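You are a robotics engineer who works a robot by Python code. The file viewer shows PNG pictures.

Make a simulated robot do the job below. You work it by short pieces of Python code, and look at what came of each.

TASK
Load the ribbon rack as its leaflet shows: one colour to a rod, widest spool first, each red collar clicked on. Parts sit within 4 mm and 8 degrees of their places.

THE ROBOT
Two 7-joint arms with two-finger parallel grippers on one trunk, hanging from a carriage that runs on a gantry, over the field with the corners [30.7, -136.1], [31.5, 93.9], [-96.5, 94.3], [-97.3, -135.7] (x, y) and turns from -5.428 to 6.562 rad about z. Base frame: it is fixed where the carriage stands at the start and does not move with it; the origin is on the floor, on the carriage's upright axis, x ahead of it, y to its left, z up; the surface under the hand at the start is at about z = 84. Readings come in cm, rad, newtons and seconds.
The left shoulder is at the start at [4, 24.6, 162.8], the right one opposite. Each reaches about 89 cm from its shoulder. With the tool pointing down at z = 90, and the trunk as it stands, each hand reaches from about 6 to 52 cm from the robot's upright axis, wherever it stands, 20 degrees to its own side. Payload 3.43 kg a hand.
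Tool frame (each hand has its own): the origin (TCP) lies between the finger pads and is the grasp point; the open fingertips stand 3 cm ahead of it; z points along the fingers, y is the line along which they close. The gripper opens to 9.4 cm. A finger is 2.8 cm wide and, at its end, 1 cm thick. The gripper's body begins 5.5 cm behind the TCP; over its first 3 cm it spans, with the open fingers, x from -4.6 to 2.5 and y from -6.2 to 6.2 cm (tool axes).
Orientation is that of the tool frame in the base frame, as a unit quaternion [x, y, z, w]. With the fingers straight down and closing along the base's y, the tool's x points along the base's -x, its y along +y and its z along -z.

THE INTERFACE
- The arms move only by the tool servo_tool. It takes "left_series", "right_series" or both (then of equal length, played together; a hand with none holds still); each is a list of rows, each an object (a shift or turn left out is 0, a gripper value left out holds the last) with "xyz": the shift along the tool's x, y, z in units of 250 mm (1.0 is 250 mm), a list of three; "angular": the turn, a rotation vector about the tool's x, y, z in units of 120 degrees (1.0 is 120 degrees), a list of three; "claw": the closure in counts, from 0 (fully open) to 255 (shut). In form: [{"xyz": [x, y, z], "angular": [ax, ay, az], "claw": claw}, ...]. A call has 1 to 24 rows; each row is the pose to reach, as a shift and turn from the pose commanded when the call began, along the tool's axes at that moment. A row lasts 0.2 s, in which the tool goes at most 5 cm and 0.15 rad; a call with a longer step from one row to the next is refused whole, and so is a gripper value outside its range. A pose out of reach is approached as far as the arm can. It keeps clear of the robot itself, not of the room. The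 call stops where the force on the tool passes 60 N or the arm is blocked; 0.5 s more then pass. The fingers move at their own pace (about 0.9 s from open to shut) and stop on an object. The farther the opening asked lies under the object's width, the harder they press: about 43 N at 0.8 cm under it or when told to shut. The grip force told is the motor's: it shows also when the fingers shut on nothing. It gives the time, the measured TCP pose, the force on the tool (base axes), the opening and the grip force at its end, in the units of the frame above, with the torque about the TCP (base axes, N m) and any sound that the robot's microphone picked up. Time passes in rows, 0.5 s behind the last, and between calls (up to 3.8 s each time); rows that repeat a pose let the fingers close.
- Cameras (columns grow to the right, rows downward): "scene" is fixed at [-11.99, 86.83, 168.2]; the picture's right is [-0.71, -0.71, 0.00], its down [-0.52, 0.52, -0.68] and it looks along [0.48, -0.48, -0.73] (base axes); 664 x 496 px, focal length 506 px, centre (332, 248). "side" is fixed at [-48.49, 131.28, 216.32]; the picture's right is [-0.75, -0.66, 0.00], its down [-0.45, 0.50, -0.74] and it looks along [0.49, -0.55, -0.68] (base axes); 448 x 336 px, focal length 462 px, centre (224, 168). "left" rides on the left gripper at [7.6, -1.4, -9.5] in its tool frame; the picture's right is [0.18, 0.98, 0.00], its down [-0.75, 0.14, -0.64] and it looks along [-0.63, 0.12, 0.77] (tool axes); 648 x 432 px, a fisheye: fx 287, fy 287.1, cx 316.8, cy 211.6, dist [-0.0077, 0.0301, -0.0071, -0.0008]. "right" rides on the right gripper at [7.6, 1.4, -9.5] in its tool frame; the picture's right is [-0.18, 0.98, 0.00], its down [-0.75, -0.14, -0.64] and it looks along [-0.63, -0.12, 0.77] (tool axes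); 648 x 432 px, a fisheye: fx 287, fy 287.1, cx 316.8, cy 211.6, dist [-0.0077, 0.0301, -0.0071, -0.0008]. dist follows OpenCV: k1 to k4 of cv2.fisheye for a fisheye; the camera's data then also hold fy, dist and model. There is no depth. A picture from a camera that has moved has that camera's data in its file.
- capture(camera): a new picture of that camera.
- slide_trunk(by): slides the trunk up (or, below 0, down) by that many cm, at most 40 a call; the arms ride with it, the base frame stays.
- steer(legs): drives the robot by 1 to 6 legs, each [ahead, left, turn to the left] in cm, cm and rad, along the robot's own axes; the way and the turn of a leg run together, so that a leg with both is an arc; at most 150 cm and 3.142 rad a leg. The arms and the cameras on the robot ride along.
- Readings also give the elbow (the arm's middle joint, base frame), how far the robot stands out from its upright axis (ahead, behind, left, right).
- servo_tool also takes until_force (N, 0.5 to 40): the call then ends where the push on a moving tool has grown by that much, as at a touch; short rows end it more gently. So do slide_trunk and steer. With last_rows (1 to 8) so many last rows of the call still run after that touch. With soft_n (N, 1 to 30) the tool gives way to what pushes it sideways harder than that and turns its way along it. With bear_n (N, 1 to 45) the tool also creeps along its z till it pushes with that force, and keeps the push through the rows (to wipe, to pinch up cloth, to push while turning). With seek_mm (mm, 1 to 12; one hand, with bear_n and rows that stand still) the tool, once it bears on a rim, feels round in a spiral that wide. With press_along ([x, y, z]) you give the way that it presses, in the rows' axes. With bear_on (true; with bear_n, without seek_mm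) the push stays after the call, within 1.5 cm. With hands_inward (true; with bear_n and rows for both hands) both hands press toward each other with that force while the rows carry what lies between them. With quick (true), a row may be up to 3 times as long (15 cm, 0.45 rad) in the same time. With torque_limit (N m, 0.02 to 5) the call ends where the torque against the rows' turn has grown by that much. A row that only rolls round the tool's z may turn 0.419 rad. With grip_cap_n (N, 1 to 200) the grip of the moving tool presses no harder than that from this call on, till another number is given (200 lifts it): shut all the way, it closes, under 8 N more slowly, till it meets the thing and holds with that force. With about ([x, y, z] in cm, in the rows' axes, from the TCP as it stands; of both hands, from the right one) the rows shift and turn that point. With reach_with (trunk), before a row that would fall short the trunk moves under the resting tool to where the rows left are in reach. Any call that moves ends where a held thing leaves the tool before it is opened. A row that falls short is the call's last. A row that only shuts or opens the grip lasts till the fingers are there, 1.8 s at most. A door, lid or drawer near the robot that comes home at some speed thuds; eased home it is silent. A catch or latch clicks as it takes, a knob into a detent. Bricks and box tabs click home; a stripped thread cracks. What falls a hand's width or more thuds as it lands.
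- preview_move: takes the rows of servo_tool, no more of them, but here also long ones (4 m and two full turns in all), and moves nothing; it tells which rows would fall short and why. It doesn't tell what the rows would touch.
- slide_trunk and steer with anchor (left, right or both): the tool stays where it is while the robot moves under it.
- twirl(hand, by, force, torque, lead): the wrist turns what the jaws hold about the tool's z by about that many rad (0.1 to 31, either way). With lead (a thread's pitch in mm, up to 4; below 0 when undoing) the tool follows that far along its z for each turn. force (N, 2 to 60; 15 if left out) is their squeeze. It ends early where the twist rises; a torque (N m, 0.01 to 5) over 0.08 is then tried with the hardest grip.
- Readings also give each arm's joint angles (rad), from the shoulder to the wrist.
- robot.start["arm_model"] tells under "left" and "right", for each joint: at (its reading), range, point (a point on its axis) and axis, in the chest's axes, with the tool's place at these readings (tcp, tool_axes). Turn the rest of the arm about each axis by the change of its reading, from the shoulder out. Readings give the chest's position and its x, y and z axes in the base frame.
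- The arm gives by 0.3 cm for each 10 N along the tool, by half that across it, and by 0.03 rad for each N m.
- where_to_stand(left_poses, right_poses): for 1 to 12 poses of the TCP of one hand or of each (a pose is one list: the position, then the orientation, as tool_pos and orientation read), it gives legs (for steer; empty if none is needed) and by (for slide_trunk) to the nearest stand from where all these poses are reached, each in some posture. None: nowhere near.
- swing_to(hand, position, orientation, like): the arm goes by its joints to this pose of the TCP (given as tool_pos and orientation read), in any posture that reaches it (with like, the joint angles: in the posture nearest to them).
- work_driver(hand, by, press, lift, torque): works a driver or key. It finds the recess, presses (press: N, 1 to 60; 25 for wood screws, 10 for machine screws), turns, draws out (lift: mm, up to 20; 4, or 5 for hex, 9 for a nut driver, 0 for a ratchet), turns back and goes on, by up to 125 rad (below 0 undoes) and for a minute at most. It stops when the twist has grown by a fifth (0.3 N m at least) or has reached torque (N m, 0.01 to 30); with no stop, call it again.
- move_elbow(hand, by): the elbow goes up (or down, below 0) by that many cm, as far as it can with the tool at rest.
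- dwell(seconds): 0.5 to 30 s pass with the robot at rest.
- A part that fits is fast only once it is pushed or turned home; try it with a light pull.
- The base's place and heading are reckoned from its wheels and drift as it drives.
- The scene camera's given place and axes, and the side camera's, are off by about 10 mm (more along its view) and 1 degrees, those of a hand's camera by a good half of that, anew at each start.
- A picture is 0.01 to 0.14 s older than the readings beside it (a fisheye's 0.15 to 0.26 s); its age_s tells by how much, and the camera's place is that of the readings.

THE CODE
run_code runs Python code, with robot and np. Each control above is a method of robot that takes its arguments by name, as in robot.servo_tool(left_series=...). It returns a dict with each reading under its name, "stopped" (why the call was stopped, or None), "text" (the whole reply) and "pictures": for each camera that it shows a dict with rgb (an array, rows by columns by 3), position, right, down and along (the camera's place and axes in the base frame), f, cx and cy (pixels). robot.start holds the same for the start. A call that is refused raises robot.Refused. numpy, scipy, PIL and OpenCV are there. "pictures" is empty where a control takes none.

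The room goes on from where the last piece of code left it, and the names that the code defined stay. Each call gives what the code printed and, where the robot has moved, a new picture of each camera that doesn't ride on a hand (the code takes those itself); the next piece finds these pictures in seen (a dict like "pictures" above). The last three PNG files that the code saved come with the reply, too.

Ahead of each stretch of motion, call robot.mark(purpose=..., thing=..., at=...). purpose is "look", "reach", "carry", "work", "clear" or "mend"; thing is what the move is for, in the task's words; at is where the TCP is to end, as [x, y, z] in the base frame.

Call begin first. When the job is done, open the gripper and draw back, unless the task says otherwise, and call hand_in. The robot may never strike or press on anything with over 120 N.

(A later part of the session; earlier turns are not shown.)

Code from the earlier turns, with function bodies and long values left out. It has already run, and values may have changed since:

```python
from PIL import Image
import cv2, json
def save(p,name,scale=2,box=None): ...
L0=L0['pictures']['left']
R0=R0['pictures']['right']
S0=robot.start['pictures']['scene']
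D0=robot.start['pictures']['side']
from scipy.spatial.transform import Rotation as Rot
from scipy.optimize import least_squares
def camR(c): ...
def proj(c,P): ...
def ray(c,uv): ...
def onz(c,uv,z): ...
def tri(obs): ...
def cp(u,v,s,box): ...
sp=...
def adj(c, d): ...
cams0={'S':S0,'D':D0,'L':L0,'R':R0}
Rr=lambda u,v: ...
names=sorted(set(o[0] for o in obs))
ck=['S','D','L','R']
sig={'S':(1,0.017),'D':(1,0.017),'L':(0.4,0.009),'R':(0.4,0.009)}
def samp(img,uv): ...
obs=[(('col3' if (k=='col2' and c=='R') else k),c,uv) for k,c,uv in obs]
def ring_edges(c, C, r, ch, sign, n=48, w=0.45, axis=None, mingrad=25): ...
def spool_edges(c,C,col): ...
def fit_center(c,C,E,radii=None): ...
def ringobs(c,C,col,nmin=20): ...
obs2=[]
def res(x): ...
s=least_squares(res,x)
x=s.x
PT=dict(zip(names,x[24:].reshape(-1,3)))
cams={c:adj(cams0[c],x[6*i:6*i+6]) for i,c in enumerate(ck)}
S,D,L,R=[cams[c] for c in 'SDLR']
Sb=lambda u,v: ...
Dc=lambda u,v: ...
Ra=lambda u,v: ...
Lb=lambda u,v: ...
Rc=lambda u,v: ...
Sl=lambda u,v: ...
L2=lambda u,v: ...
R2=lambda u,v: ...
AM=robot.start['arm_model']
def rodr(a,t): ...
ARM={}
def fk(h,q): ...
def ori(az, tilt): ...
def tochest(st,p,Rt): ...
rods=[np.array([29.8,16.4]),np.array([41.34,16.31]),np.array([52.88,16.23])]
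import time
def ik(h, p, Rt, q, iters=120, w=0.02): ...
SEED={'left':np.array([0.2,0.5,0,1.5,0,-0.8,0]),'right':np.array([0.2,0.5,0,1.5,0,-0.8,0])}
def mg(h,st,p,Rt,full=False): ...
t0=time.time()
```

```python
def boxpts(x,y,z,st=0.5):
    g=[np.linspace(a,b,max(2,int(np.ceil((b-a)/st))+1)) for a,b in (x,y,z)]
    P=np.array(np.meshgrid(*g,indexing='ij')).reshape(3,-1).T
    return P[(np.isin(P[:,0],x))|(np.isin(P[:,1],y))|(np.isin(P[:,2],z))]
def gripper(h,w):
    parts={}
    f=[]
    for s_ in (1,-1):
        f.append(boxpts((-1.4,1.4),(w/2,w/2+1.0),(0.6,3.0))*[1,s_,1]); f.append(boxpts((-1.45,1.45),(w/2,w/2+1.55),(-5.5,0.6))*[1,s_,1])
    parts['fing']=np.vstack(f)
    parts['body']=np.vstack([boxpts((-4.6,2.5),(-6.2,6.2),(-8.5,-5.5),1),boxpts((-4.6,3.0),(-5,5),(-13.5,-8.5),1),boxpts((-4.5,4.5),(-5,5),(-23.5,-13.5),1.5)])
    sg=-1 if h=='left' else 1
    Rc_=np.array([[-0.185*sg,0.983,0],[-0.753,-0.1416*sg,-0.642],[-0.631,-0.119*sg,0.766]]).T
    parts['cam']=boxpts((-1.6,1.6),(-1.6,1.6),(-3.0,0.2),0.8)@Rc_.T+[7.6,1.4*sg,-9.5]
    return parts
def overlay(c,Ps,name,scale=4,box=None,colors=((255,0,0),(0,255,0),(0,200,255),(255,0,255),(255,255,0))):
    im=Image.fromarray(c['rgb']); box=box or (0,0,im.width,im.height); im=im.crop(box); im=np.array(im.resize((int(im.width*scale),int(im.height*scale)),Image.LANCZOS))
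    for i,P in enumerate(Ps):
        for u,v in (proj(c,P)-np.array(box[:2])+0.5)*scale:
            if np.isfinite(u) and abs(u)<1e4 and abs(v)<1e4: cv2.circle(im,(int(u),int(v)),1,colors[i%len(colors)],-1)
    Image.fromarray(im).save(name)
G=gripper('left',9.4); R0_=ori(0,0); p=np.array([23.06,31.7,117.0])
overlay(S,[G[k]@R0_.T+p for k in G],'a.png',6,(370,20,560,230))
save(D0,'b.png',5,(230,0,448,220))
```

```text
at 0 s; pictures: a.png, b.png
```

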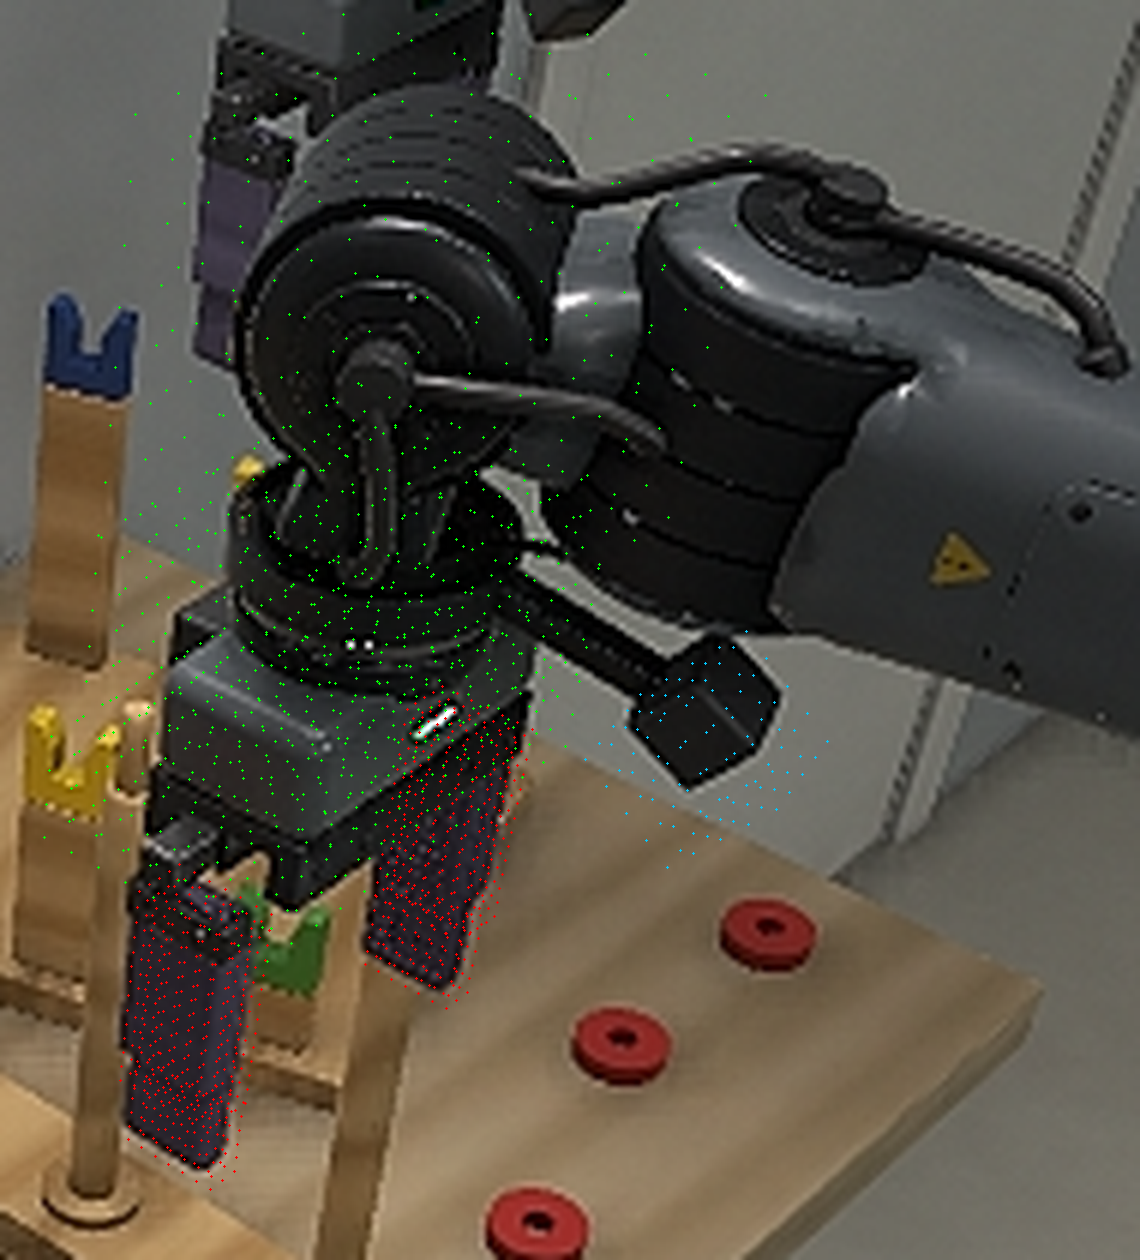

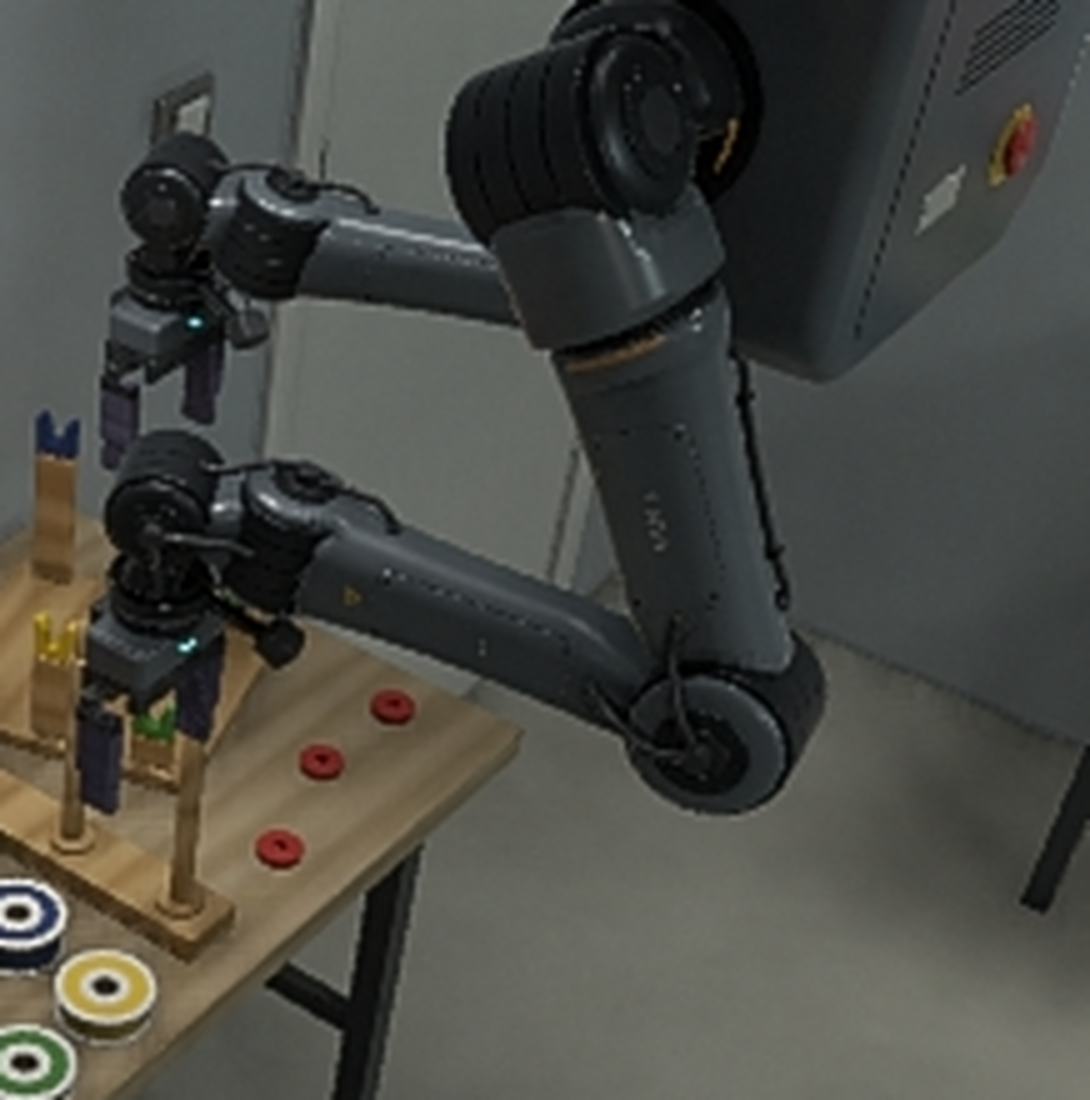

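```python
TZ=84.25; RS=3.92
order=['b3','a4','c2','c1','b2','b5','a5','c5','b1','c4','a1','a3','a2','c3','b4']
rodof={'g':0,'y':1,'b':2}
def d_cyl(P,c,r,z0,z1):
    dr=np.linalg.norm(P[:,:2]-c[:2],axis=1)-r; dz=np.maximum(z0-P[:,2],P[:,2]-z1)
    return np.where((dr>0)&(dz>0),np.hypot(dr,dz),np.maximum(dr,dz))
def d_box(P,c,Rb,hs):
    q=np.abs((P-c)@Rb)-hs; return np.linalg.norm(np.maximum(q,0),axis=1)+np.minimum(q.max(1),0)
la=np.arctan2(15,26); Rl=Rot.from_euler('y',la).as_matrix()
ua=np.deg2rad(16.7); UR=np.array([np.cos(ua),np.sin(ua),0]); VR=np.array([np.sin(ua),-np.cos(ua),0]); Rrack=np.c_[UR,-VR,[0,0,1]]
FL=[np.array([43.2,3.0,92.8]),np.array([52.35,5.7,98.5]),np.array([61.45,8.45,104.1])]
def static(P):
    d={'leaf':d_box(P,np.array([64.5,46.9,101.8]),Rl,np.array([0.3,21,15.2])).min(),'table':d_box(P,np.array([50,60,TZ-1]),np.eye(3),np.array([28,85,1])).min(),
       'stand':d_box(P,np.array([41.4,16.4,85.5]),np.eye(3),np.array([15.3,3.3,1.4])).min()}
    for i,r_ in enumerate(rods): d['rod%d'%i]=d_cyl(P,r_,0.92,85,109.6).min()
    for i,f in enumerate(FL):
        for j,o in enumerate((0,22.4)):
            c=f+o*VR; d['fork%d%d'%(i,j)]=d_box(P,np.r_[c[:2],(f[2]+84)/2],Rrack,np.array([1.9,0.5,(f[2]-84)/2])).min()
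    return d
def grasp_pose(C,az,tilt,z0=1.6,below=0.3):
    Rt=ori(az,tilt); p=np.array(C,float)-[0,0,below]-Rt[:,2]*z0
    low=p[2]-3*np.cos(np.deg2rad(tilt))-1.4*np.sin(np.deg2rad(tilt))
    if low<TZ+0.45: p[2]+=TZ+0.45-low
    return p,Rt
def clearance(h,p,Rt,w,spools,stacks=(0,0,0),skip=()):
    P=np.vstack(list(gripper(h,w).values()))@Rt.T+p; d=static(P)
    for k in spools: d[k]=d_cyl(P,PT[k],RS,TZ,PT[k][2]).min()
    for i,s_ in enumerate(stacks):
        if s_>0: d['stack%d'%i]=d_cyl(P,rods[i],RS,87.3,87.3+s_).min()
    for k in skip: d.pop(k,None)
    k=min(d,key=d.get); return d[k],k
for n,k in enumerate(order):
    for t in ((45,) if n<9 else (45,25)):
        out=[]
        for az in range(-75,76,15):
            p,Rt=grasp_pose(PT[k],az,t); d,w_=clearance('left',p,Rt,9.2,order[n+1:],skip=('table',)); out.append('%4d:%4.1f%-5s'%(az,d,w_))
        print(k,t,''.join(out))
for i in range(3):
    for top in (93,97.5,101.1):
        out=[]
        for az in (-90,-75,-60,-45,-30,0):
            p,Rt=grasp_pose(np.r_[rods[i],top],az,45); st_=[top-87.3]*3; st_[i]=0
            d,w_=clearance('left',p,Rt,9.2,[k for k in order[1:]],st_); out.append('%4d:%4.1f%-7s'%(az,d,w_))
        print(i,top,''.join(out))
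```

```text
b3 45  -75: 0.8a4    -60: 0.3a4    -45: 0.3a4    -30: 0.3a4    -15: 0.4b2      0: 0.5b2     15: 0.4b2     30: 0.6b2     45: 1.5b2     60: 1.9a3     75: 1.1a3   
a4 45  -75: 1.7b4    -60: 2.4b4    -45: 2.9a3    -30: 2.0a3    -15: 1.2a3      0: 0.9a3     15: 1.2a3     30: 2.0a3     45: 2.8a3     60: 2.4b4     75: 1.7b4   
c2 45  -75: 0.4b2    -60: 0.6b2    -45: 1.5b2    -30: 2.1b2    -15: 1.7b2      0: 1.6b2     15: 1.7b2     30: 2.2c1     45: 1.5b2     60: 0.4rod1   75: 0.4b2   
c1 45  -75: 0.8b1    -60: 0.4b2    -45: 0.4b2    -30: 0.7stand -15: 0.3stand   0: 0.3stand  15:-0.5rod0   30:-0.8rod1   45:-0.8rod1   60:-0.6rod1   75:-0.6rod2 
b2 45  -75: 1.1a2    -60: 1.8a2    -45: 2.2a3    -30: 1.6b1    -15: 1.4b1      0: 1.4b1     15: 0.9b1     30: 1.2b1     45: 2.0b1     60: 1.1rod0   75: 1.1a2   
b5 45  -75: 0.4a5    -60: 1.2a5    -45: 1.8c5    -30: 1.5a5    -15: 0.9b4      0: 0.5b4     15: 0.9b4     30: 1.6a5     45: 0.6a5     60: 0.4a5     75: 0.4a5   
a5 45  -75: 8.5b4    -60: 9.8b4    -45:10.0b4    -30: 8.7b4    -15: 7.4b4      0: 6.4b4     15: 5.9b4     30: 6.0b4     45: 5.5b4     60: 4.5a3     75: 2.6a3   
c5 45  -75: 3.8leaf  -60: 4.8c4    -45: 3.6c4    -30: 2.8c4    -15: 2.7c4      0: 2.5c4     15: 2.1c4     30: 2.3c4     45: 2.0b4     60: 1.6c4     75: 1.2c4   
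b1 45  -75: 0.2a1    -60: 0.7a1    -45: 1.7a1    -30: 1.3stand -15: 1.2a1      0: 0.9stand  15: 0.7stand  30:-0.6rod0   45:-0.7rod0   60:-0.6rod0   75:-0.5rod1 
c4 45  -75: 0.5b4    -60: 0.5b4    -45: 1.1b4    -30: 1.9c3    -15: 1.3b4      0: 1.1b4     15: 1.0c3     30: 0.9c3     45: 1.5c3     60: 1.1b4     75: 0.5b4   
c4 25  -75: 0.9b4    -60: 0.8b4    -45: 1.6b4    -30: 1.9c3    -15: 1.3c3      0: 1.5c3     15: 1.2c3     30: 1.2c3     45: 2.0c3     60: 1.5b4     75: 0.8b4   
a1 45  -75: 1.3a2    -60: 2.3a2    -45: 1.3a2    -30: 0.3a2    -15: 0.2a2      0: 0.3a2     15: 0.3a2     30: 0.6a2     45: 1.4a2     60:-0.1rod0   75:-0.6rod0 
a1 25  -75: 4.3a2    -60: 3.1a2    -45: 1.7a2    -30: 0.8a2    -15: 0.4a2      0: 0.5a2     15: 0.2a2     30: 0.4a2     45: 1.4a2     60: 1.0rod0   75:-0.2rod0 
a3 45  -75: 3.7b4    -60: 2.7a2    -45: 1.4a2    -30: 0.6a2    -15: 0.3a2      0: 0.3a2     15: 0.2a2     30: 0.4a2     45: 1.3a2     60: 1.7a2     75: 1.3a2   
a3 25  -75: 4.0a2    -60: 2.8a2    -45: 1.4a2    -30: 0.4a2    -15: 0.2a2      0: 0.5a2     15: 0.4a2     30: 0.8a2     45: 1.8a2     60: 3.2a2     75: 4.3a2   
a2 45  -75: 9.8b4    -60:10.5b4    -45:11.8b4    -30:12.3stand -15:12.3stand   0:12.0stand  15:11.2stand  30: 9.9stand  45: 8.0stand  60: 3.9stand  75: 1.2rod0 
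a2 25  -75:11.9b4    -60:12.0b4    -45:12.1b4    -30:12.4b4    -15:12.1stand   0:12.0stand  15:11.7stand  30:11.4stand  45: 9.9stand  60: 6.8rod0   75: 5.1rod0 
c3 45  -75: 0.3leaf  -60: 0.8leaf  -45: 1.1b4    -30: 1.1b4    -15: 2.7b4      0: 4.4b4     15: 3.5leaf   30: 2.7leaf   45: 1.7leaf   60: 0.8leaf   75: 0.3leaf 
c3 25  -75: 0.2leaf  -60: 0.6leaf  -45: 1.4leaf  -30: 2.5leaf  -15: 3.8leaf    0: 5.2leaf   15: 3.8leaf   30: 2.5leaf   45: 1.4leaf   60: 0.6leaf   75: 0.2leaf 
b4 45  -75:12.1leaf  -60:12.5leaf  -45:12.9leaf  -30:13.8leaf  -15:14.9leaf    0:16.3leaf   15:14.9leaf   30:13.8leaf   45:12.9leaf   60:12.5leaf   75:12.1leaf 
b4 25  -75:12.0leaf  -60:12.4leaf  -45:13.2leaf  -30:14.0leaf  -15:15.2leaf    0:16.5leaf   15:15.2leaf   30:14.0leaf   45:13.2leaf   60:12.4leaf   75:12.0leaf 
0 93  -90: 0.9rod0    -75: 0.9rod0    -60: 0.9rod0    -45: 0.9rod0    -30: 0.9rod0      0: 0.9rod0   
0 97.5  -90: 0.9rod0    -75: 0.9rod0    -60: 0.9rod0    -45: 0.9rod0    -30: 0.9rod0      0: 0.9rod0   
0 101.1  -90: 0.9rod0    -75: 0.9rod0    -60: 0.9rod0    -45: 0.9rod0    -30: 0.9rod0      0: 0.9rod0   
1 93  -90: 0.9rod1    -75: 0.9rod1    -60: 0.9rod1    -45: 0.9rod1    -30:-0.2rod0      0:-0.8rod0   
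1 97.5  -90: 0.9rod1    -75: 0.9rod1    -60: 0.9rod1    -45: 0.9rod1    -30:-0.2rod0      0:-0.8rod0   
1 101.1  -90: 0.9rod1    -75: 0.9rod1    -60: 0.9rod1    -45: 0.9rod1    -30:-0.2rod0      0:-0.7rod0   
2 93  -90: 0.9rod2    -75: 0.9rod2    -60: 0.9rod2    -45: 0.9rod2    -30:-0.2rod1      0:-0.8rod1   
2 97.5  -90: 0.9rod2    -75: 0.9rod2    -60: 0.9rod2    -45: 0.9rod2    -30:-0.2rod1      0:-0.8rod1   
2 101.1  -90: 0.9rod2    -75: 0.9rod2    -60: 0.9rod2    -45: 0.9rod2    -30:-0.2rod1      0:-0.7rod1
at 0 s; pictures: none, as the robot has not moved
```

```python
order=['a4','b3','c2','b2','c1','b5','a5','c5','b1','a1','a3','c4','a2','b4','c3']
GP={}
for n,k in enumerate(order):
    t=45 if n<9 else 35; out=[]
    for az in range(-65,-9,5):
        p,Rt=grasp_pose(PT[k],az,t); d,w_=clearance('left',p,Rt,9.2,order[n+1:],skip=('table',)); out.append((d,az,w_))
    print(k,t,' '.join('%d:%.1f'%(a,d) for d,a,_ in out))
    best=max(out,key=lambda o:min(o[0],2.6)-0.012*abs(o[1]+50)); GP[k]=(best[1],t)
print(GP)
def score(st):
    r=[]
    for k in order:
        p,Rt=grasp_pose(PT[k],*GP[k]); q,err,m_,pts=mg('left',st,p,Rt,True); reach=np.linalg.norm(pts[4]-pts[1]); r.append((m_ if err<0.3 else -err,k))
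    for i,r_ in enumerate(rods):
        for z,t in ((93,45),(116.5,45),(113,35)):
            p,Rt=grasp_pose(np.r_[r_,z],(-50,-60,-60)[i],t); q,err,m_,pts=mg('left',st,p,Rt,True); r.append((m_ if err<0.3 else -err,'rod%d_%d'%(i,z)))
    return sorted(r)[:4]
for st in [(0,20,0,150),(0,20,0,155),(0,25,0,152),(0,30,0,152),(0,30,0,156),(-5,30,0,152),(4,25,0,155),(4,30,0,157),(0,35,0,155)]:
    print(st,['%s %.2f'%(k,v) for v,k in score(st)])
```

```text
a4 45 -65:2.1 -60:2.4 -55:2.7 -50:3.0 -45:2.9 -40:2.6 -35:2.3 -30:2.0 -25:1.7 -20:1.4 -15:1.2 -10:1.0
b3 45 -65:1.7 -60:2.0 -55:2.3 -50:2.0 -45:1.6 -40:1.3 -35:1.1 -30:0.8 -25:0.6 -20:0.5 -15:0.4 -10:0.4
c2 45 -65:0.6 -60:0.6 -55:0.8 -50:1.2 -45:1.5 -40:1.9 -35:2.2 -30:2.1 -25:1.9 -20:1.8 -15:1.7 -10:1.6
b2 45 -65:1.6 -60:1.8 -55:2.1 -50:2.2 -45:2.2 -40:2.1 -35:1.8 -30:1.6 -25:1.5 -20:1.4 -15:1.4 -10:1.4
c1 45 -65:1.1 -60:1.4 -55:1.6 -50:1.5 -45:1.3 -40:1.1 -35:0.9 -30:0.7 -25:0.6 -20:0.4 -15:0.3 -10:0.3
b5 45 -65:0.9 -60:1.2 -55:1.5 -50:1.8 -45:1.8 -40:1.8 -35:1.7 -30:1.5 -25:1.4 -20:1.1 -15:0.9 -10:0.7
a5 45 -65:9.3 -60:9.8 -55:10.2 -50:10.4 -45:10.0 -40:9.6 -35:9.2 -30:8.7 -25:8.3 -20:7.8 -15:7.4 -10:7.0
c5 45 -65:4.7 -60:4.8 -55:4.4 -50:3.9 -45:3.6 -40:3.2 -35:3.0 -30:2.8 -25:2.7 -20:2.6 -15:2.7 -10:2.8
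b1 45 -65:0.5 -60:0.7 -55:1.1 -50:1.4 -45:1.7 -40:1.6 -35:1.4 -30:1.3 -25:1.3 -20:1.2 -15:1.2 -10:1.2
a1 35 -65:3.1 -60:2.8 -55:2.4 -50:2.0 -45:1.6 -40:1.2 -35:0.8 -30:0.5 -25:0.5 -20:0.4 -15:0.3 -10:0.3
a3 35 -65:3.1 -60:2.7 -55:2.2 -50:1.7 -45:1.3 -40:0.9 -35:0.6 -30:0.4 -25:0.3 -20:0.2 -15:0.3 -10:0.4
c4 35 -65:0.6 -60:0.6 -55:0.8 -50:1.1 -45:1.4 -40:1.8 -35:2.1 -30:1.9 -25:1.6 -20:1.4 -15:1.3 -10:1.3
a2 35 -65:11.0 -60:11.2 -55:11.5 -50:11.8 -45:12.0 -40:12.1 -35:12.2 -30:12.4 -25:12.3 -20:12.3 -15:12.2 -10:12.1
b4 35 -65:8.0 -60:8.5 -55:8.9 -50:9.3 -45:9.8 -40:10.2 -35:9.9 -30:9.5 -25:9.1 -20:8.6 -15:8.2 -10:7.7
c3 35 -65:0.5 -60:0.7 -55:1.0 -50:1.2 -45:1.5 -40:1.9 -35:2.2 -30:2.6 -25:3.1 -20:3.4 -15:3.8 -10:4.1
{'a4': (-50, 45), 'b3': (-55, 45), 'c2': (-35, 45), 'b2': (-50, 45), 'c1': (-55, 45), 'b5': (-45, 45), 'a5': (-50, 45), 'c5': (-50, 45), 'b1': (-45, 45), 'a1': (-60, 35), 'a3': (-60, 35), 'c4': (-35, 35), 'a2': (-50, 35), 'b4': (-50, 35), 'c3': (-30, 35)}
(0, 20, 0, 150) ['c5 -3.81', 'rod1_113 -2.67', 'rod0_116 0.10', 'rod0_113 0.18']
(0, 20, 0, 155) ['c5 -14.33', 'rod0_116 0.20', 'rod0_113 0.31', 'rod1_116 0.49']
(0, 25, 0, 152) ['rod0_116 0.23', 'rod0_113 0.32', 'c5 0.33', 'rod1_116 0.51']
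(0, 30, 0, 152) ['rod0_116 0.34', 'rod2_93 0.40', 'rod0_113 0.44', 'rod1_113 0.52']
(0, 30, 0, 156) ['c5 -3.01', 'rod2_93 0.27', 'rod0_116 0.42', 'c1 0.51']
(-5, 30, 0, 152) ['c5 -2.05', 'rod2_93 0.22', 'rod0_116 0.43', 'rod0_113 0.45']
(4, 25, 0, 155) ['rod0_116 0.25', 'c5 0.25', 'rod0_113 0.33', 'rod1_116 0.47']
(4, 30, 0, 157) ['rod2_93 0.36', 'rod0_116 0.41', 'c5 0.41', 'rod0_113 0.49']
(0, 35, 0, 155) ['rod2_93 -1.76', 'rod2_113 0.39', 'rod1_93 0.40', 'c1 0.41']
at 0 s; pictures: none, as the robot has not moved
```

```python
def lay_ori(tilt,roll):
    # rod's top end toward the rack's right; roll: lean of the fingers toward the rack's back (deg)
    Rt=ori(16.7-90,tilt-90); return Rot.from_rotvec(VR*np.deg2rad(roll)).as_matrix()@Rt
print(lay_ori(73,20), lay_ori(73,20)@np.array([-np.sin(np.deg2rad(73)),0,-np.cos(np.deg2rad(73))]),VR)
for st in [(2,28,0,153),(2,28,0,146),(2,28,0,160)]:
    print(st,['%s %.2f'%(k,v) for v,k in score(st)])
    print(' collars',[' '.join(mg('right',st,np.r_[PT[k][:2],87.4],ori(az,0)) for az in (-30,0,30)) for k in ('col1','col2','col3')])
    print(' on rods',[' '.join(mg('right',st,np.r_[r_,z],ori(az,0)) for az in (0,30,60) for z in (109,114)) for r_ in rods])
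    for h in ('right','left'):
        print(' ',h,'pick',[' '.join(mg(h,st,np.r_[r_,z],ori(az,73)) for az in (-45,-20,0,15) for z in (96,)) for r_ in rods])
        print(' ',h,'lay',[' '.join(mg(h,st,f+VR*10+[0,0,z],lay_ori(73,ro)) for ro in (0,20,35) for z in (0,)) for f in FL])
```

```text
[[-0.37  0.9   0.23]
 [ 0.89  0.27  0.37]
 [ 0.27  0.34 -0.9 ]] [ 0.29 -0.96  0.  ] [ 0.29 -0.96  0.  ]
(2, 28, 0, 153) ['rod0_116 0.29', 'rod0_113 0.38', 'rod2_93 0.48', 'rod1_113 0.53']
 collars ['0.70 0.63 0.65', '0.62 0.64 0.67', '0.66 0.68 0.71']
 on rods ['0.12  --  0.12  --  0.12  -- ', '0.10  --  0.10  --  0.10  -- ', '0.17 0.04 0.17 0.04 0.17 0.04']
  right pick ['0.03 0.32 0.60 0.69', '0.02 0.31 0.58 0.77', '0.37 0.27 0.52 0.69']
  right lay ['0.31 0.30 0.72', '0.36 0.25 0.59', '0.41 0.30 0.44']
  left pick ['0.60 0.32 0.03  -- ', '0.54 0.29 0.07  -- ', '0.41 0.18 0.03  -- ']
  left lay [' --   --   -- ', ' --   --   -- ', ' --   --   -- ']
(2, 28, 0, 146) ['rod1_113 0.14', 'rod0_116 0.16', 'rod0_113 0.26', 'rod1_116 0.43']
 collars ['0.41 0.43 0.44', '0.29 0.30 0.32', '0.33 0.35 0.63']
 on rods [' --   --   --   --   --   -- ', ' --   --   --   --   --   -- ', ' --   --   --   --   --   -- ']
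  right pick ['0.06 0.38 0.58 0.64', '0.05 0.36 0.67 0.75', '0.04 0.34 0.63 0.82']
  right lay ['0.20 0.13 0.06', '0.16 0.18 0.10', '0.21 0.23 0.19']
  left pick ['0.70 0.41 0.14  -- ', '0.65 0.39 0.13  -- ', '0.55 0.34 0.12 0.06']
  left lay [' --   --   -- ', ' --   --   -- ', ' --   --   -- ']
(2, 28, 0, 160) ['c5 -13.57', 'rod2_93 0.21', 'rod0_116 0.45', 'c1 0.46']
 collars ['0.81 0.90 0.87', '0.80 0.78 0.79', '0.74 0.74 0.78']
 on rods ['0.32 0.18 0.33 0.18 0.33 0.18', '0.29 0.15 0.29 0.15 0.29 0.15', '0.33 0.22 0.33 0.22 0.33 0.22']
  right pick [' --  0.20 0.46 0.65', ' --  0.17 0.43 0.61', ' --  0.04 0.33 0.50']
  right lay ['0.42 0.52 0.76', '0.44 0.47 0.66', ' --  0.42 0.59']
  left pick ['0.45 0.15  --   -- ', '0.36 0.07  --   -- ', ' --   --   --   -- ']
  left lay [' --   --   -- ', ' --   --   -- ', ' --   --   -- ']
at 0 s; pictures: none, as the robot has not moved
```

```python
PICS=[dict(cam='S',pic=S0,pre=True),dict(cam='D',pic=D0,pre=True)]
def pose_of(r,h): return np.array(r[h+'_tool_pos'],float),Rot.from_quat(r[h+'_orientation']).as_matrix()
last=robot.start
def show(r,hs=('left','right')):
    print('t',r['time_s'],'stopped',r['stopped'],'chest',r.get('chest position'))
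    for h in hs: print(' ',h,r[h+'_tool_pos'],r[h+'_orientation'],'F',r[h+'_contact_force'],'M',r[h+'_moment'],'w',r[h+'_width'],'g',r[h+'_grasp_force'],'q',r[h+'_joint angles'])
    ex=[l for l in r['text'].split('\n') if not any(l.startswith(k) for k in ('left_','right_','time_s','trunk travel','robot x','stands out','chest '))]
    if ex: print('  text:',ex)
def snap(cam):
    return robot.capture(camera=cam)['pictures'][cam]
robot.mark(purpose='reach',thing='widest yellow spool',at=[25,59.7,108])
last=robot.steer(legs=[[2,28,0]],anchor='right'); show(last); print(last['robot x, y, heading'])
L1=snap('left'); R1=snap('right'); r1=last
save(L1,'a.png',2)
```

```text
t 1.9 stopped None chest [0.43, 6.34, 162.81]
  left [23.52, 37.96, 117.07] [-0.001, 1.0, 0.0, -0.001] F [0.0, -0.7, -0.1] M [-0.01, 0.0, 0.0] w 9.4 g 0.0 q [-0.574, -0.051, 0.175, 2.321, 0.291, -1.754, -0.463]
  right [46.35, 0.58, 118.85] [0.0, 1.0, -0.001, 0.0] F [-0.5, -1.1, -0.5] M [0.02, 0.0, -0.04] w 9.42 g 0.0 q [0.23, -0.042, -0.515, 1.637, 0.265, -1.868, 0.257]
  text: ['cut short: leg 1']
[0.29, 6.49, 0.001]
at 2 s; pictures: scene, side, a.png
```

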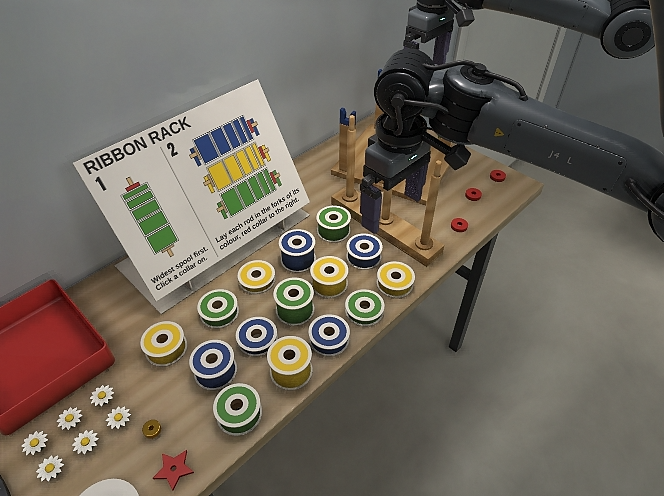

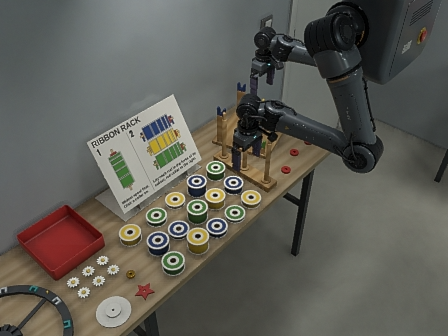

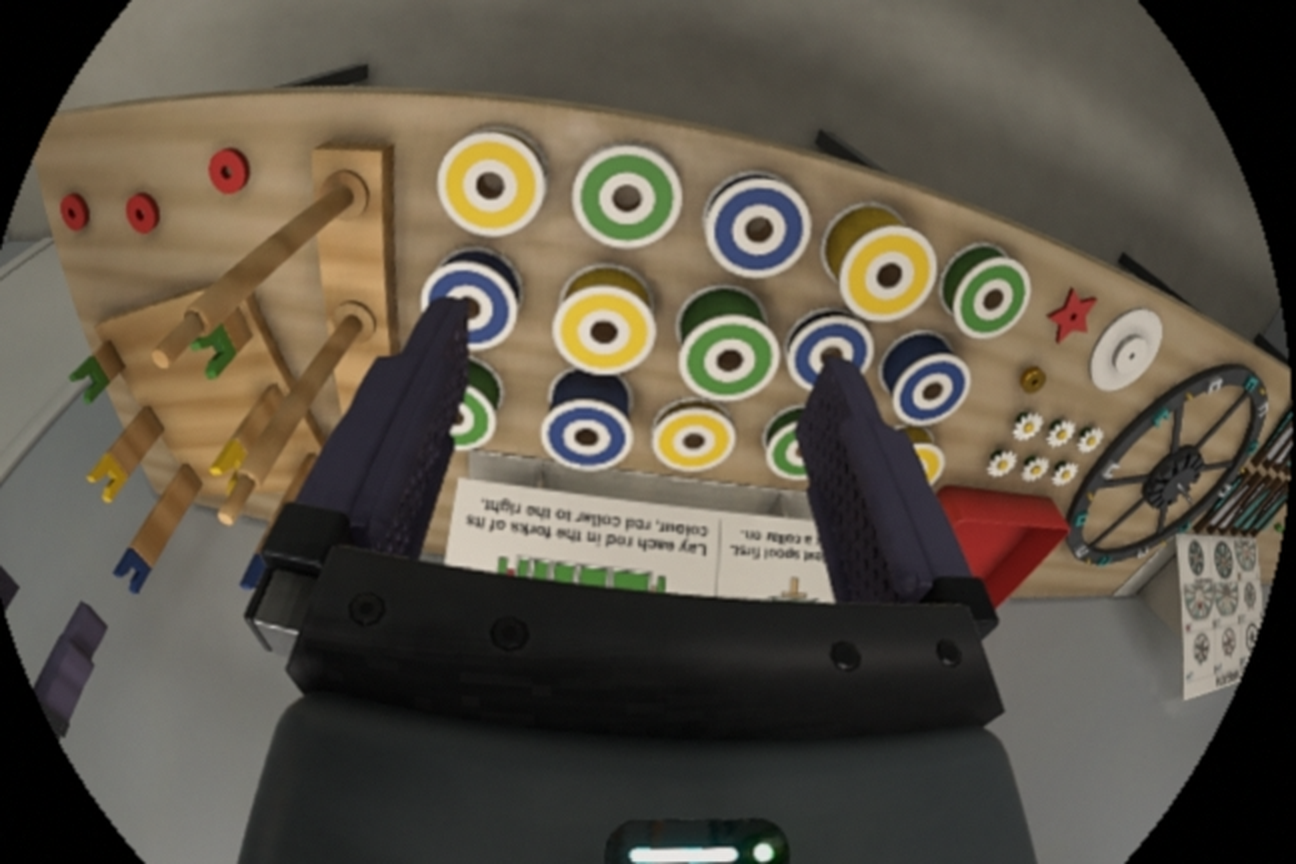

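```python
from scipy.spatial.transform import Slerp
def dense(way,blend):
    # way: list of (p,R); corners rounded by blend[i] cm; the turn is spread along each leg
    P=[np.array(w[0],float) for w in way]; Q=Rot.from_matrix([w[1] for w in way]); n=len(P)
    Ls=[max(np.linalg.norm(P[i+1]-P[i]),33*(Q[i+1]*Q[i].inv()).magnitude(),1e-6) for i in range(n-1)]
    cum=np.r_[0,np.cumsum(Ls)]; sl=Slerp(cum,Q)
    def at(s): s=float(np.clip(s,0,cum[-1])); return np.array([np.interp(s,cum,[p[j] for p in P]) for j in range(3)]),sl(s)
    def mix(a,b,t): return a[0]*(1-t)+b[0]*t, Rot.from_rotvec((b[1]*a[1].inv()).as_rotvec()*t)*a[1]
    out=[]
    for s in np.linspace(0,cum[-1],max(12,int(cum[-1]/0.2))):
        o=at(s)
        for i in range(1,n-1):
            b=min(blend[i-1],Ls[i-1]*(0.5 if i>1 else 1),Ls[i]*(0.5 if i<n-2 else 1))
            if b>0 and abs(s-cum[i])<b:
                t=(s-cum[i]+b)/(2*b); A,B,C=at(cum[i]-b),at(cum[i]),at(cum[i]+b); o=mix(mix(A,B,t),mix(B,C,t),t)
        out.append(o)
    return out
def timed(way,blend=None,v=4.2,a=1.3,v0=None,v1=None):
    blend=blend if blend is not None else [5]*len(way)
    d=dense(way,blend); ds=[max(np.linalg.norm(d[i+1][0]-d[i][0]),32*(d[i+1][1]*d[i][1].inv()).magnitude(),1e-9) for i in range(len(d)-1)]
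    s=np.r_[0,np.cumsum(ds)]; Lt=s[-1]; g=np.linspace(0,Lt,600); gm=(g[1:]+g[:-1])/2
    vel=np.minimum(v,np.minimum(np.sqrt(2*a*gm+(v0 or 0.3)**2),np.sqrt(2*a*0.7*(Lt-gm)+(v1 or 0.15)**2)))
    T=np.r_[0,np.cumsum(np.diff(g)/vel)]; N=max(1,int(np.ceil(T[-1]))); sk=np.interp(np.arange(1,N+1)*T[-1]/N,T,g)
    sl=Slerp(s,Rot.from_quat([o[1].as_quat() for o in d])); PP=np.array([o[0] for o in d])
    return [(np.array([np.interp(x_,s,PP[:,j]) for j in range(3)]),sl(min(x_,s[-1])).as_matrix()) for x_ in sk]
def claw_of(w): return int(np.clip(round((9.4-w)/9.4*255),0,255))
def rows_of(start,poses,claws=None):
    p0,R0=start; rows=[]
    for i,(p,Rt) in enumerate(poses):
        r={'xyz':[float(v) for v in R0.T@(p-p0)/25],'angular':[float(v) for v in Rot.from_matrix(R0.T@Rt).as_rotvec()/np.deg2rad(120)]}
        if claws and i in claws: r['claw']=claws[i]
        rows.append(r)
    return rows
cur=pose_of(last,'right'); tgt=(np.array([29.4,-24.7,112.8]),ori(0,0))
ps=timed([cur,tgt]); print(len(ps)); rowsR=rows_of(cur,ps)
pv=robot.preview_move(right_series=rowsR); print(pv['text'])
print(mg('right',(2,28,0,154),[31,-3,104],ori(0,0),True)[:3])
```

```text
11
every row is in reach
(array([-0.4 ,  0.04,  0.06,  2.09,  0.47, -1.71, -0.5 ]), np.float64(0.0021609636491571453), np.float64(0.2996742738296505))
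at 2 s; pictures: scene, side
```

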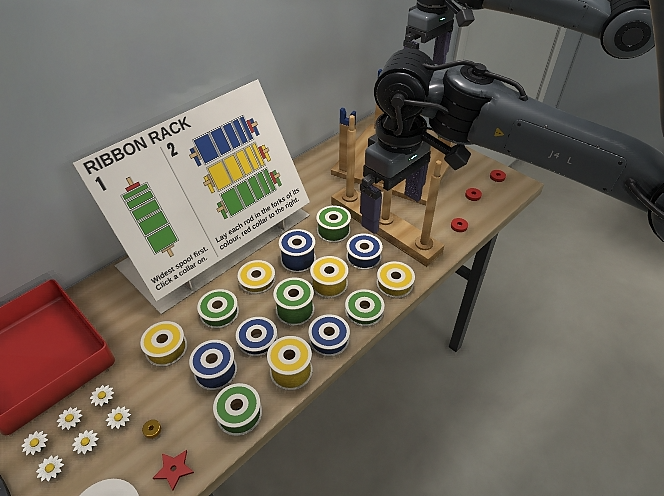

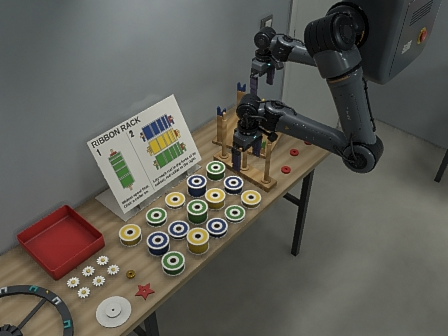

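```python
robot.mark(purpose='reach',thing='red collars',at=[29.4,-24.7,112.8])
last=robot.servo_tool(right_series=rowsR); show(last)
R2_=snap('right'); r2=last
robot.mark(purpose='reach',thing='widest yellow spool',at=[25,59.7,108])
last=robot.steer(legs=[[1.6,21.7,0]]); show(last); r3=last
L3=snap('left'); R3=snap('right')
last=robot.slide_trunk(by=-9); show(last); r4=last
L4=snap('left'); R4=snap('right')
save(R2_,'a.png',2); save(L4,'b.png',2); save(R4,'c.png',2)
```

```text
t 4.4 stopped None chest [0.42, 6.36, 162.84]
  left [23.48, 37.99, 117.07] [-0.001, 1.0, 0.0, -0.001] F [-0.4, -0.9, -0.7] M [-0.01, -0.05, 0.0] w 9.4 g 0.0 q [-0.574, -0.051, 0.175, 2.32, 0.291, -1.754, -0.463]
  right [29.38, -24.64, 112.75] [0.0, 1.0, 0.0, 0.0] F [-0.2, 0.3, -0.4] M [0.06, 0.0, -0.01] w 9.42 g 0.0 q [-0.382, -0.14, 0.284, 2.098, -0.136, -1.695, -0.18]
  text: ["right joints allow a turn about the tool's z of: [3.84, -0.698]"]
t 6.3 stopped None chest [1.98, 27.78, 162.88]
  left [25.13, 59.55, 117.08] [0.0, 1.0, 0.0, -0.001] F [0.1, 0.5, -0.5] M [0.01, 0.05, 0.02] w 9.4 g 0.0 q [-0.574, -0.051, 0.175, 2.32, 0.291, -1.754, -0.463]
  right [31.01, -3.14, 112.82] [0.001, 1.0, -0.001, 0.0] F [0.3, -0.2, 0.5] M [-0.03, 0.03, 0.01] w 9.42 g 0.0 q [-0.382, -0.136, 0.281, 2.098, -0.136, -1.695, -0.176]
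t 8.0 stopped None chest [2.01, 28.04, 153.89]
  left [25.19, 59.62, 108.02] [0.0, 1.0, 0.0, -0.001] F [-0.4, -0.3, 1.0] M [-0.01, 0.02, 0.02] w 9.4 g 0.1 q [-0.576, -0.049, 0.173, 2.32, 0.298, -1.752, -0.464]
  right [30.99, -3.06, 103.92] [0.001, 1.0, -0.001, 0.0] F [-0.4, 0.2, 0.1] M [0.0, 0.02, 0.01] w 9.42 g 0.1 q [-0.382, -0.136, 0.283, 2.098, -0.138, -1.693, -0.176]
at 8 s; pictures: scene, side, a.png, b.png, c.png
```

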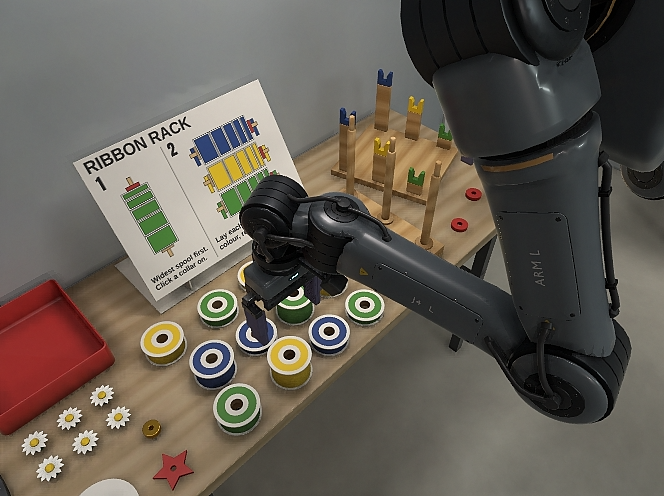

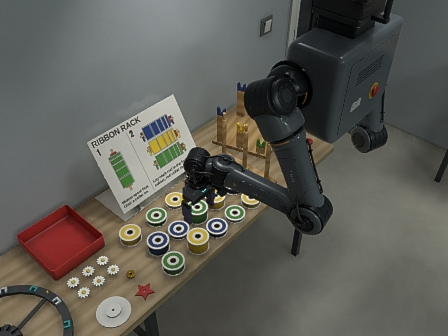

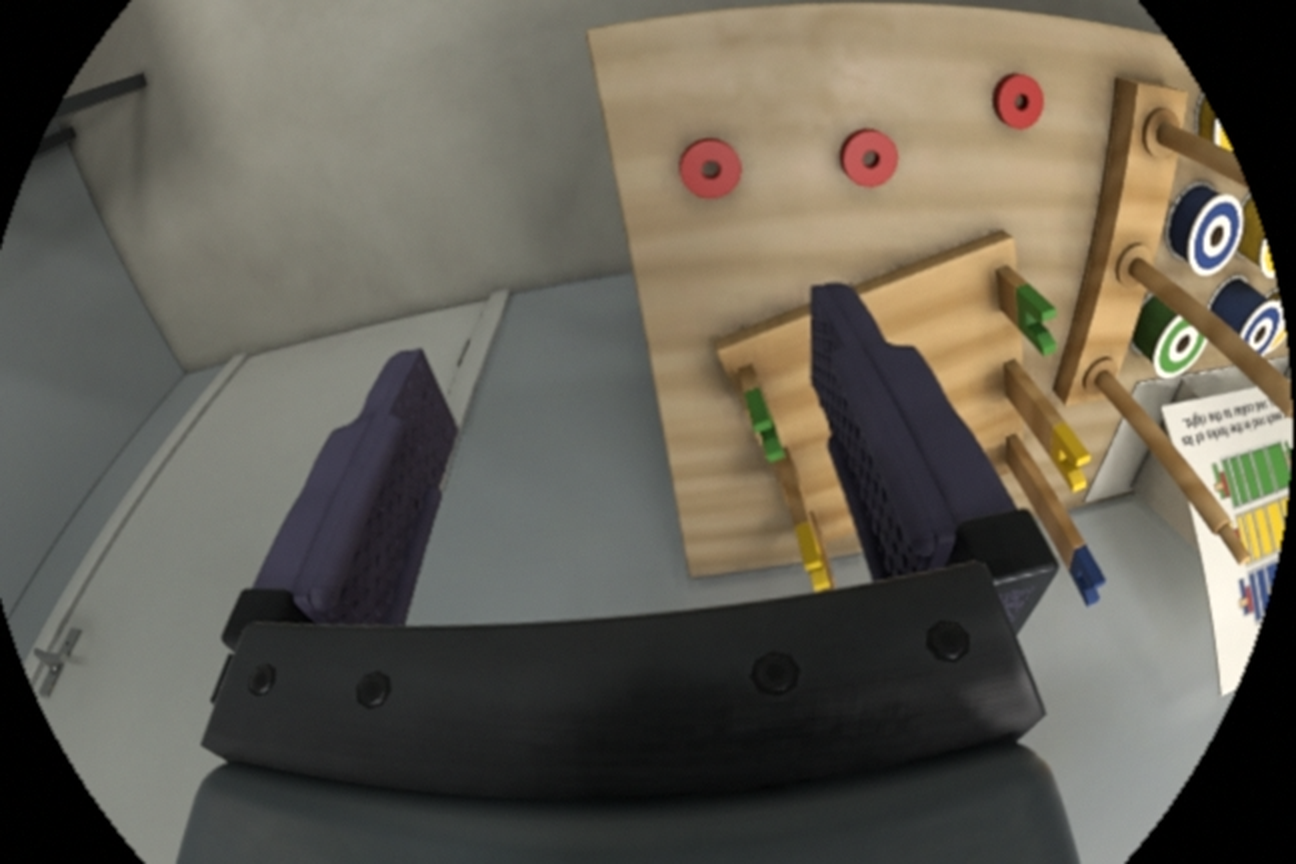

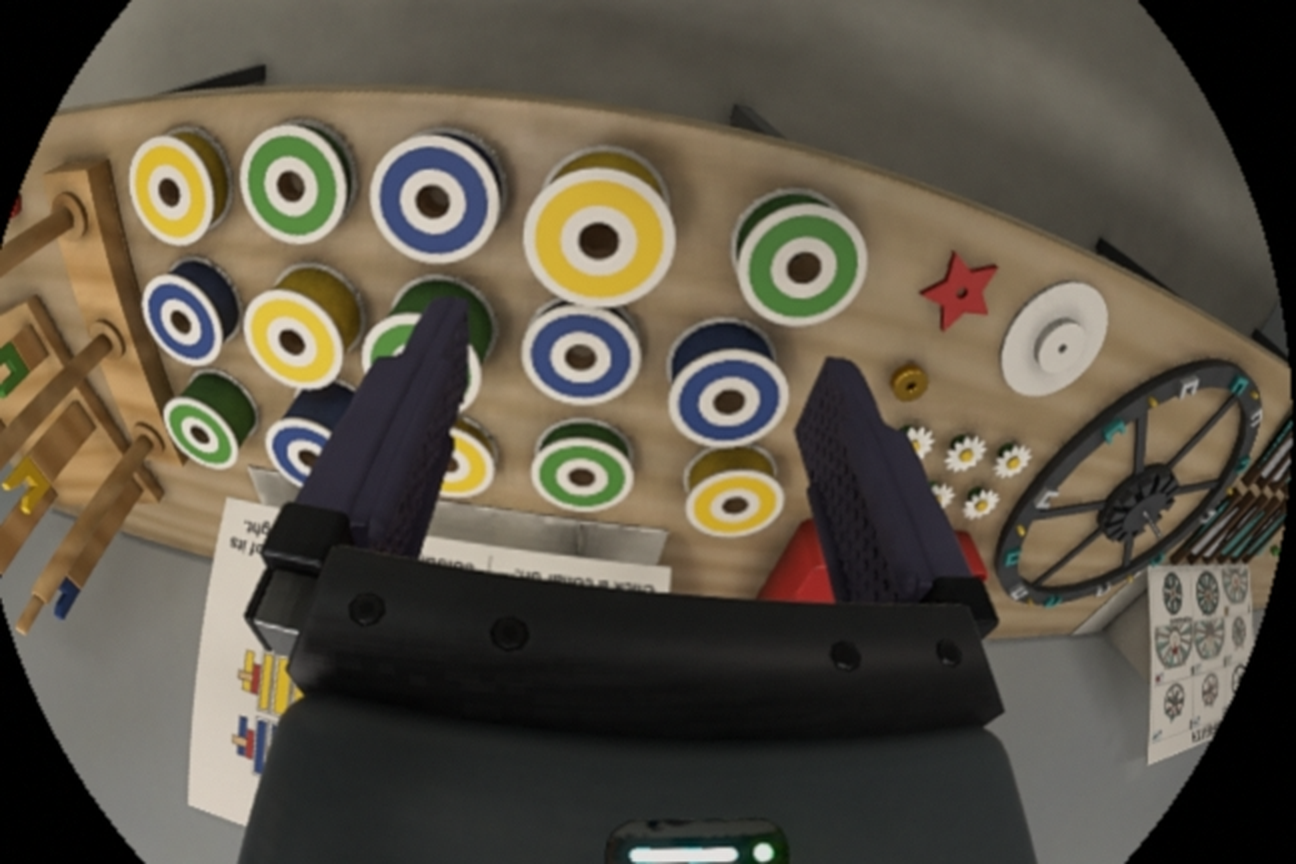

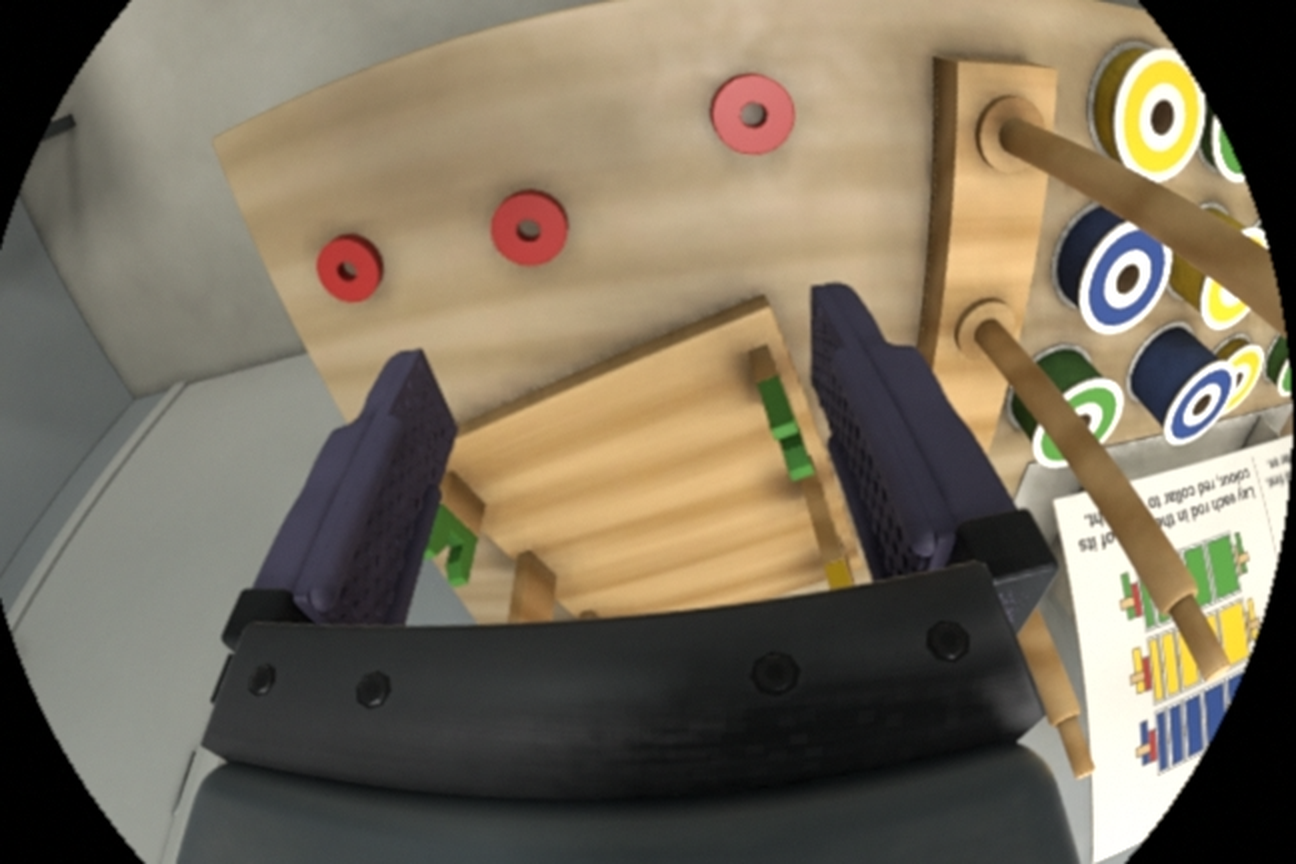

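```python
HP=[('left',L0,robot.start,0),('right',R0,robot.start,0),('left',L1,r1,1),('right',R1,r1,1),('right',R2_,r2,1),('left',L3,r3,2),('right',R3,r3,2),('left',L4,r4,2),('right',R4,r4,2)]
for h,pic,r_,e in HP:
    p,Rt=pose_of(r_,h); print(h,np.round(Rt.T@(pic['position']-p),3),np.round((Rt.T@camR(pic)).T.ravel(),4).tolist(),pic['age_s'])
S4=seen['scene']; D4=seen['side']
save(S4,'a.png',6,(320,55,500,265))
```

```text
left [ 7.65 -1.5  -9.55] [0.1828, 0.9832, 0.0003, -0.7522, 0.14, -0.6438, -0.633, 0.1174, 0.7652] 0.167
right [ 7.84  1.41 -9.49] [-0.1852, 0.9827, -0.0013, -0.7536, -0.1429, -0.6416, -0.6307, -0.1178, 0.7671] 0.202
left [ 7.71 -1.44 -9.51] [0.1832, 0.9831, 0.0002, -0.7522, 0.1403, -0.6439, -0.633, 0.1178, 0.7651] 0.159
right [ 7.84  1.42 -9.49] [-0.1855, 0.9826, -0.0013, -0.7535, -0.1431, -0.6417, -0.6307, -0.1181, 0.767] 0.195
right [ 7.65  1.36 -9.46] [-0.1845, 0.9828, 0.0002, -0.7545, -0.1415, -0.6408, -0.6298, -0.1183, 0.7677] 0.2
left [ 7.63 -1.52 -9.48] [0.1816, 0.9834, 0.0007, -0.7518, 0.1393, -0.6446, -0.6339, 0.1165, 0.7646] 0.177
right [ 7.68  1.5  -9.51] [-0.1835, 0.983, -0.0033, -0.7545, -0.143, -0.6405, -0.6301, -0.115, 0.7679] 0.212
left [ 7.62 -1.48 -9.6 ] [0.1831, 0.9831, 0.0001, -0.7519, 0.1401, -0.6442, -0.6333, 0.1179, 0.7649] 0.165
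right [ 7.69  1.25 -9.53] [-0.1841, 0.9829, -0.0029, -0.7531, -0.143, -0.6422, -0.6316, -0.116, 0.7666] 0.2
at 8 s; pictures: a.png
```

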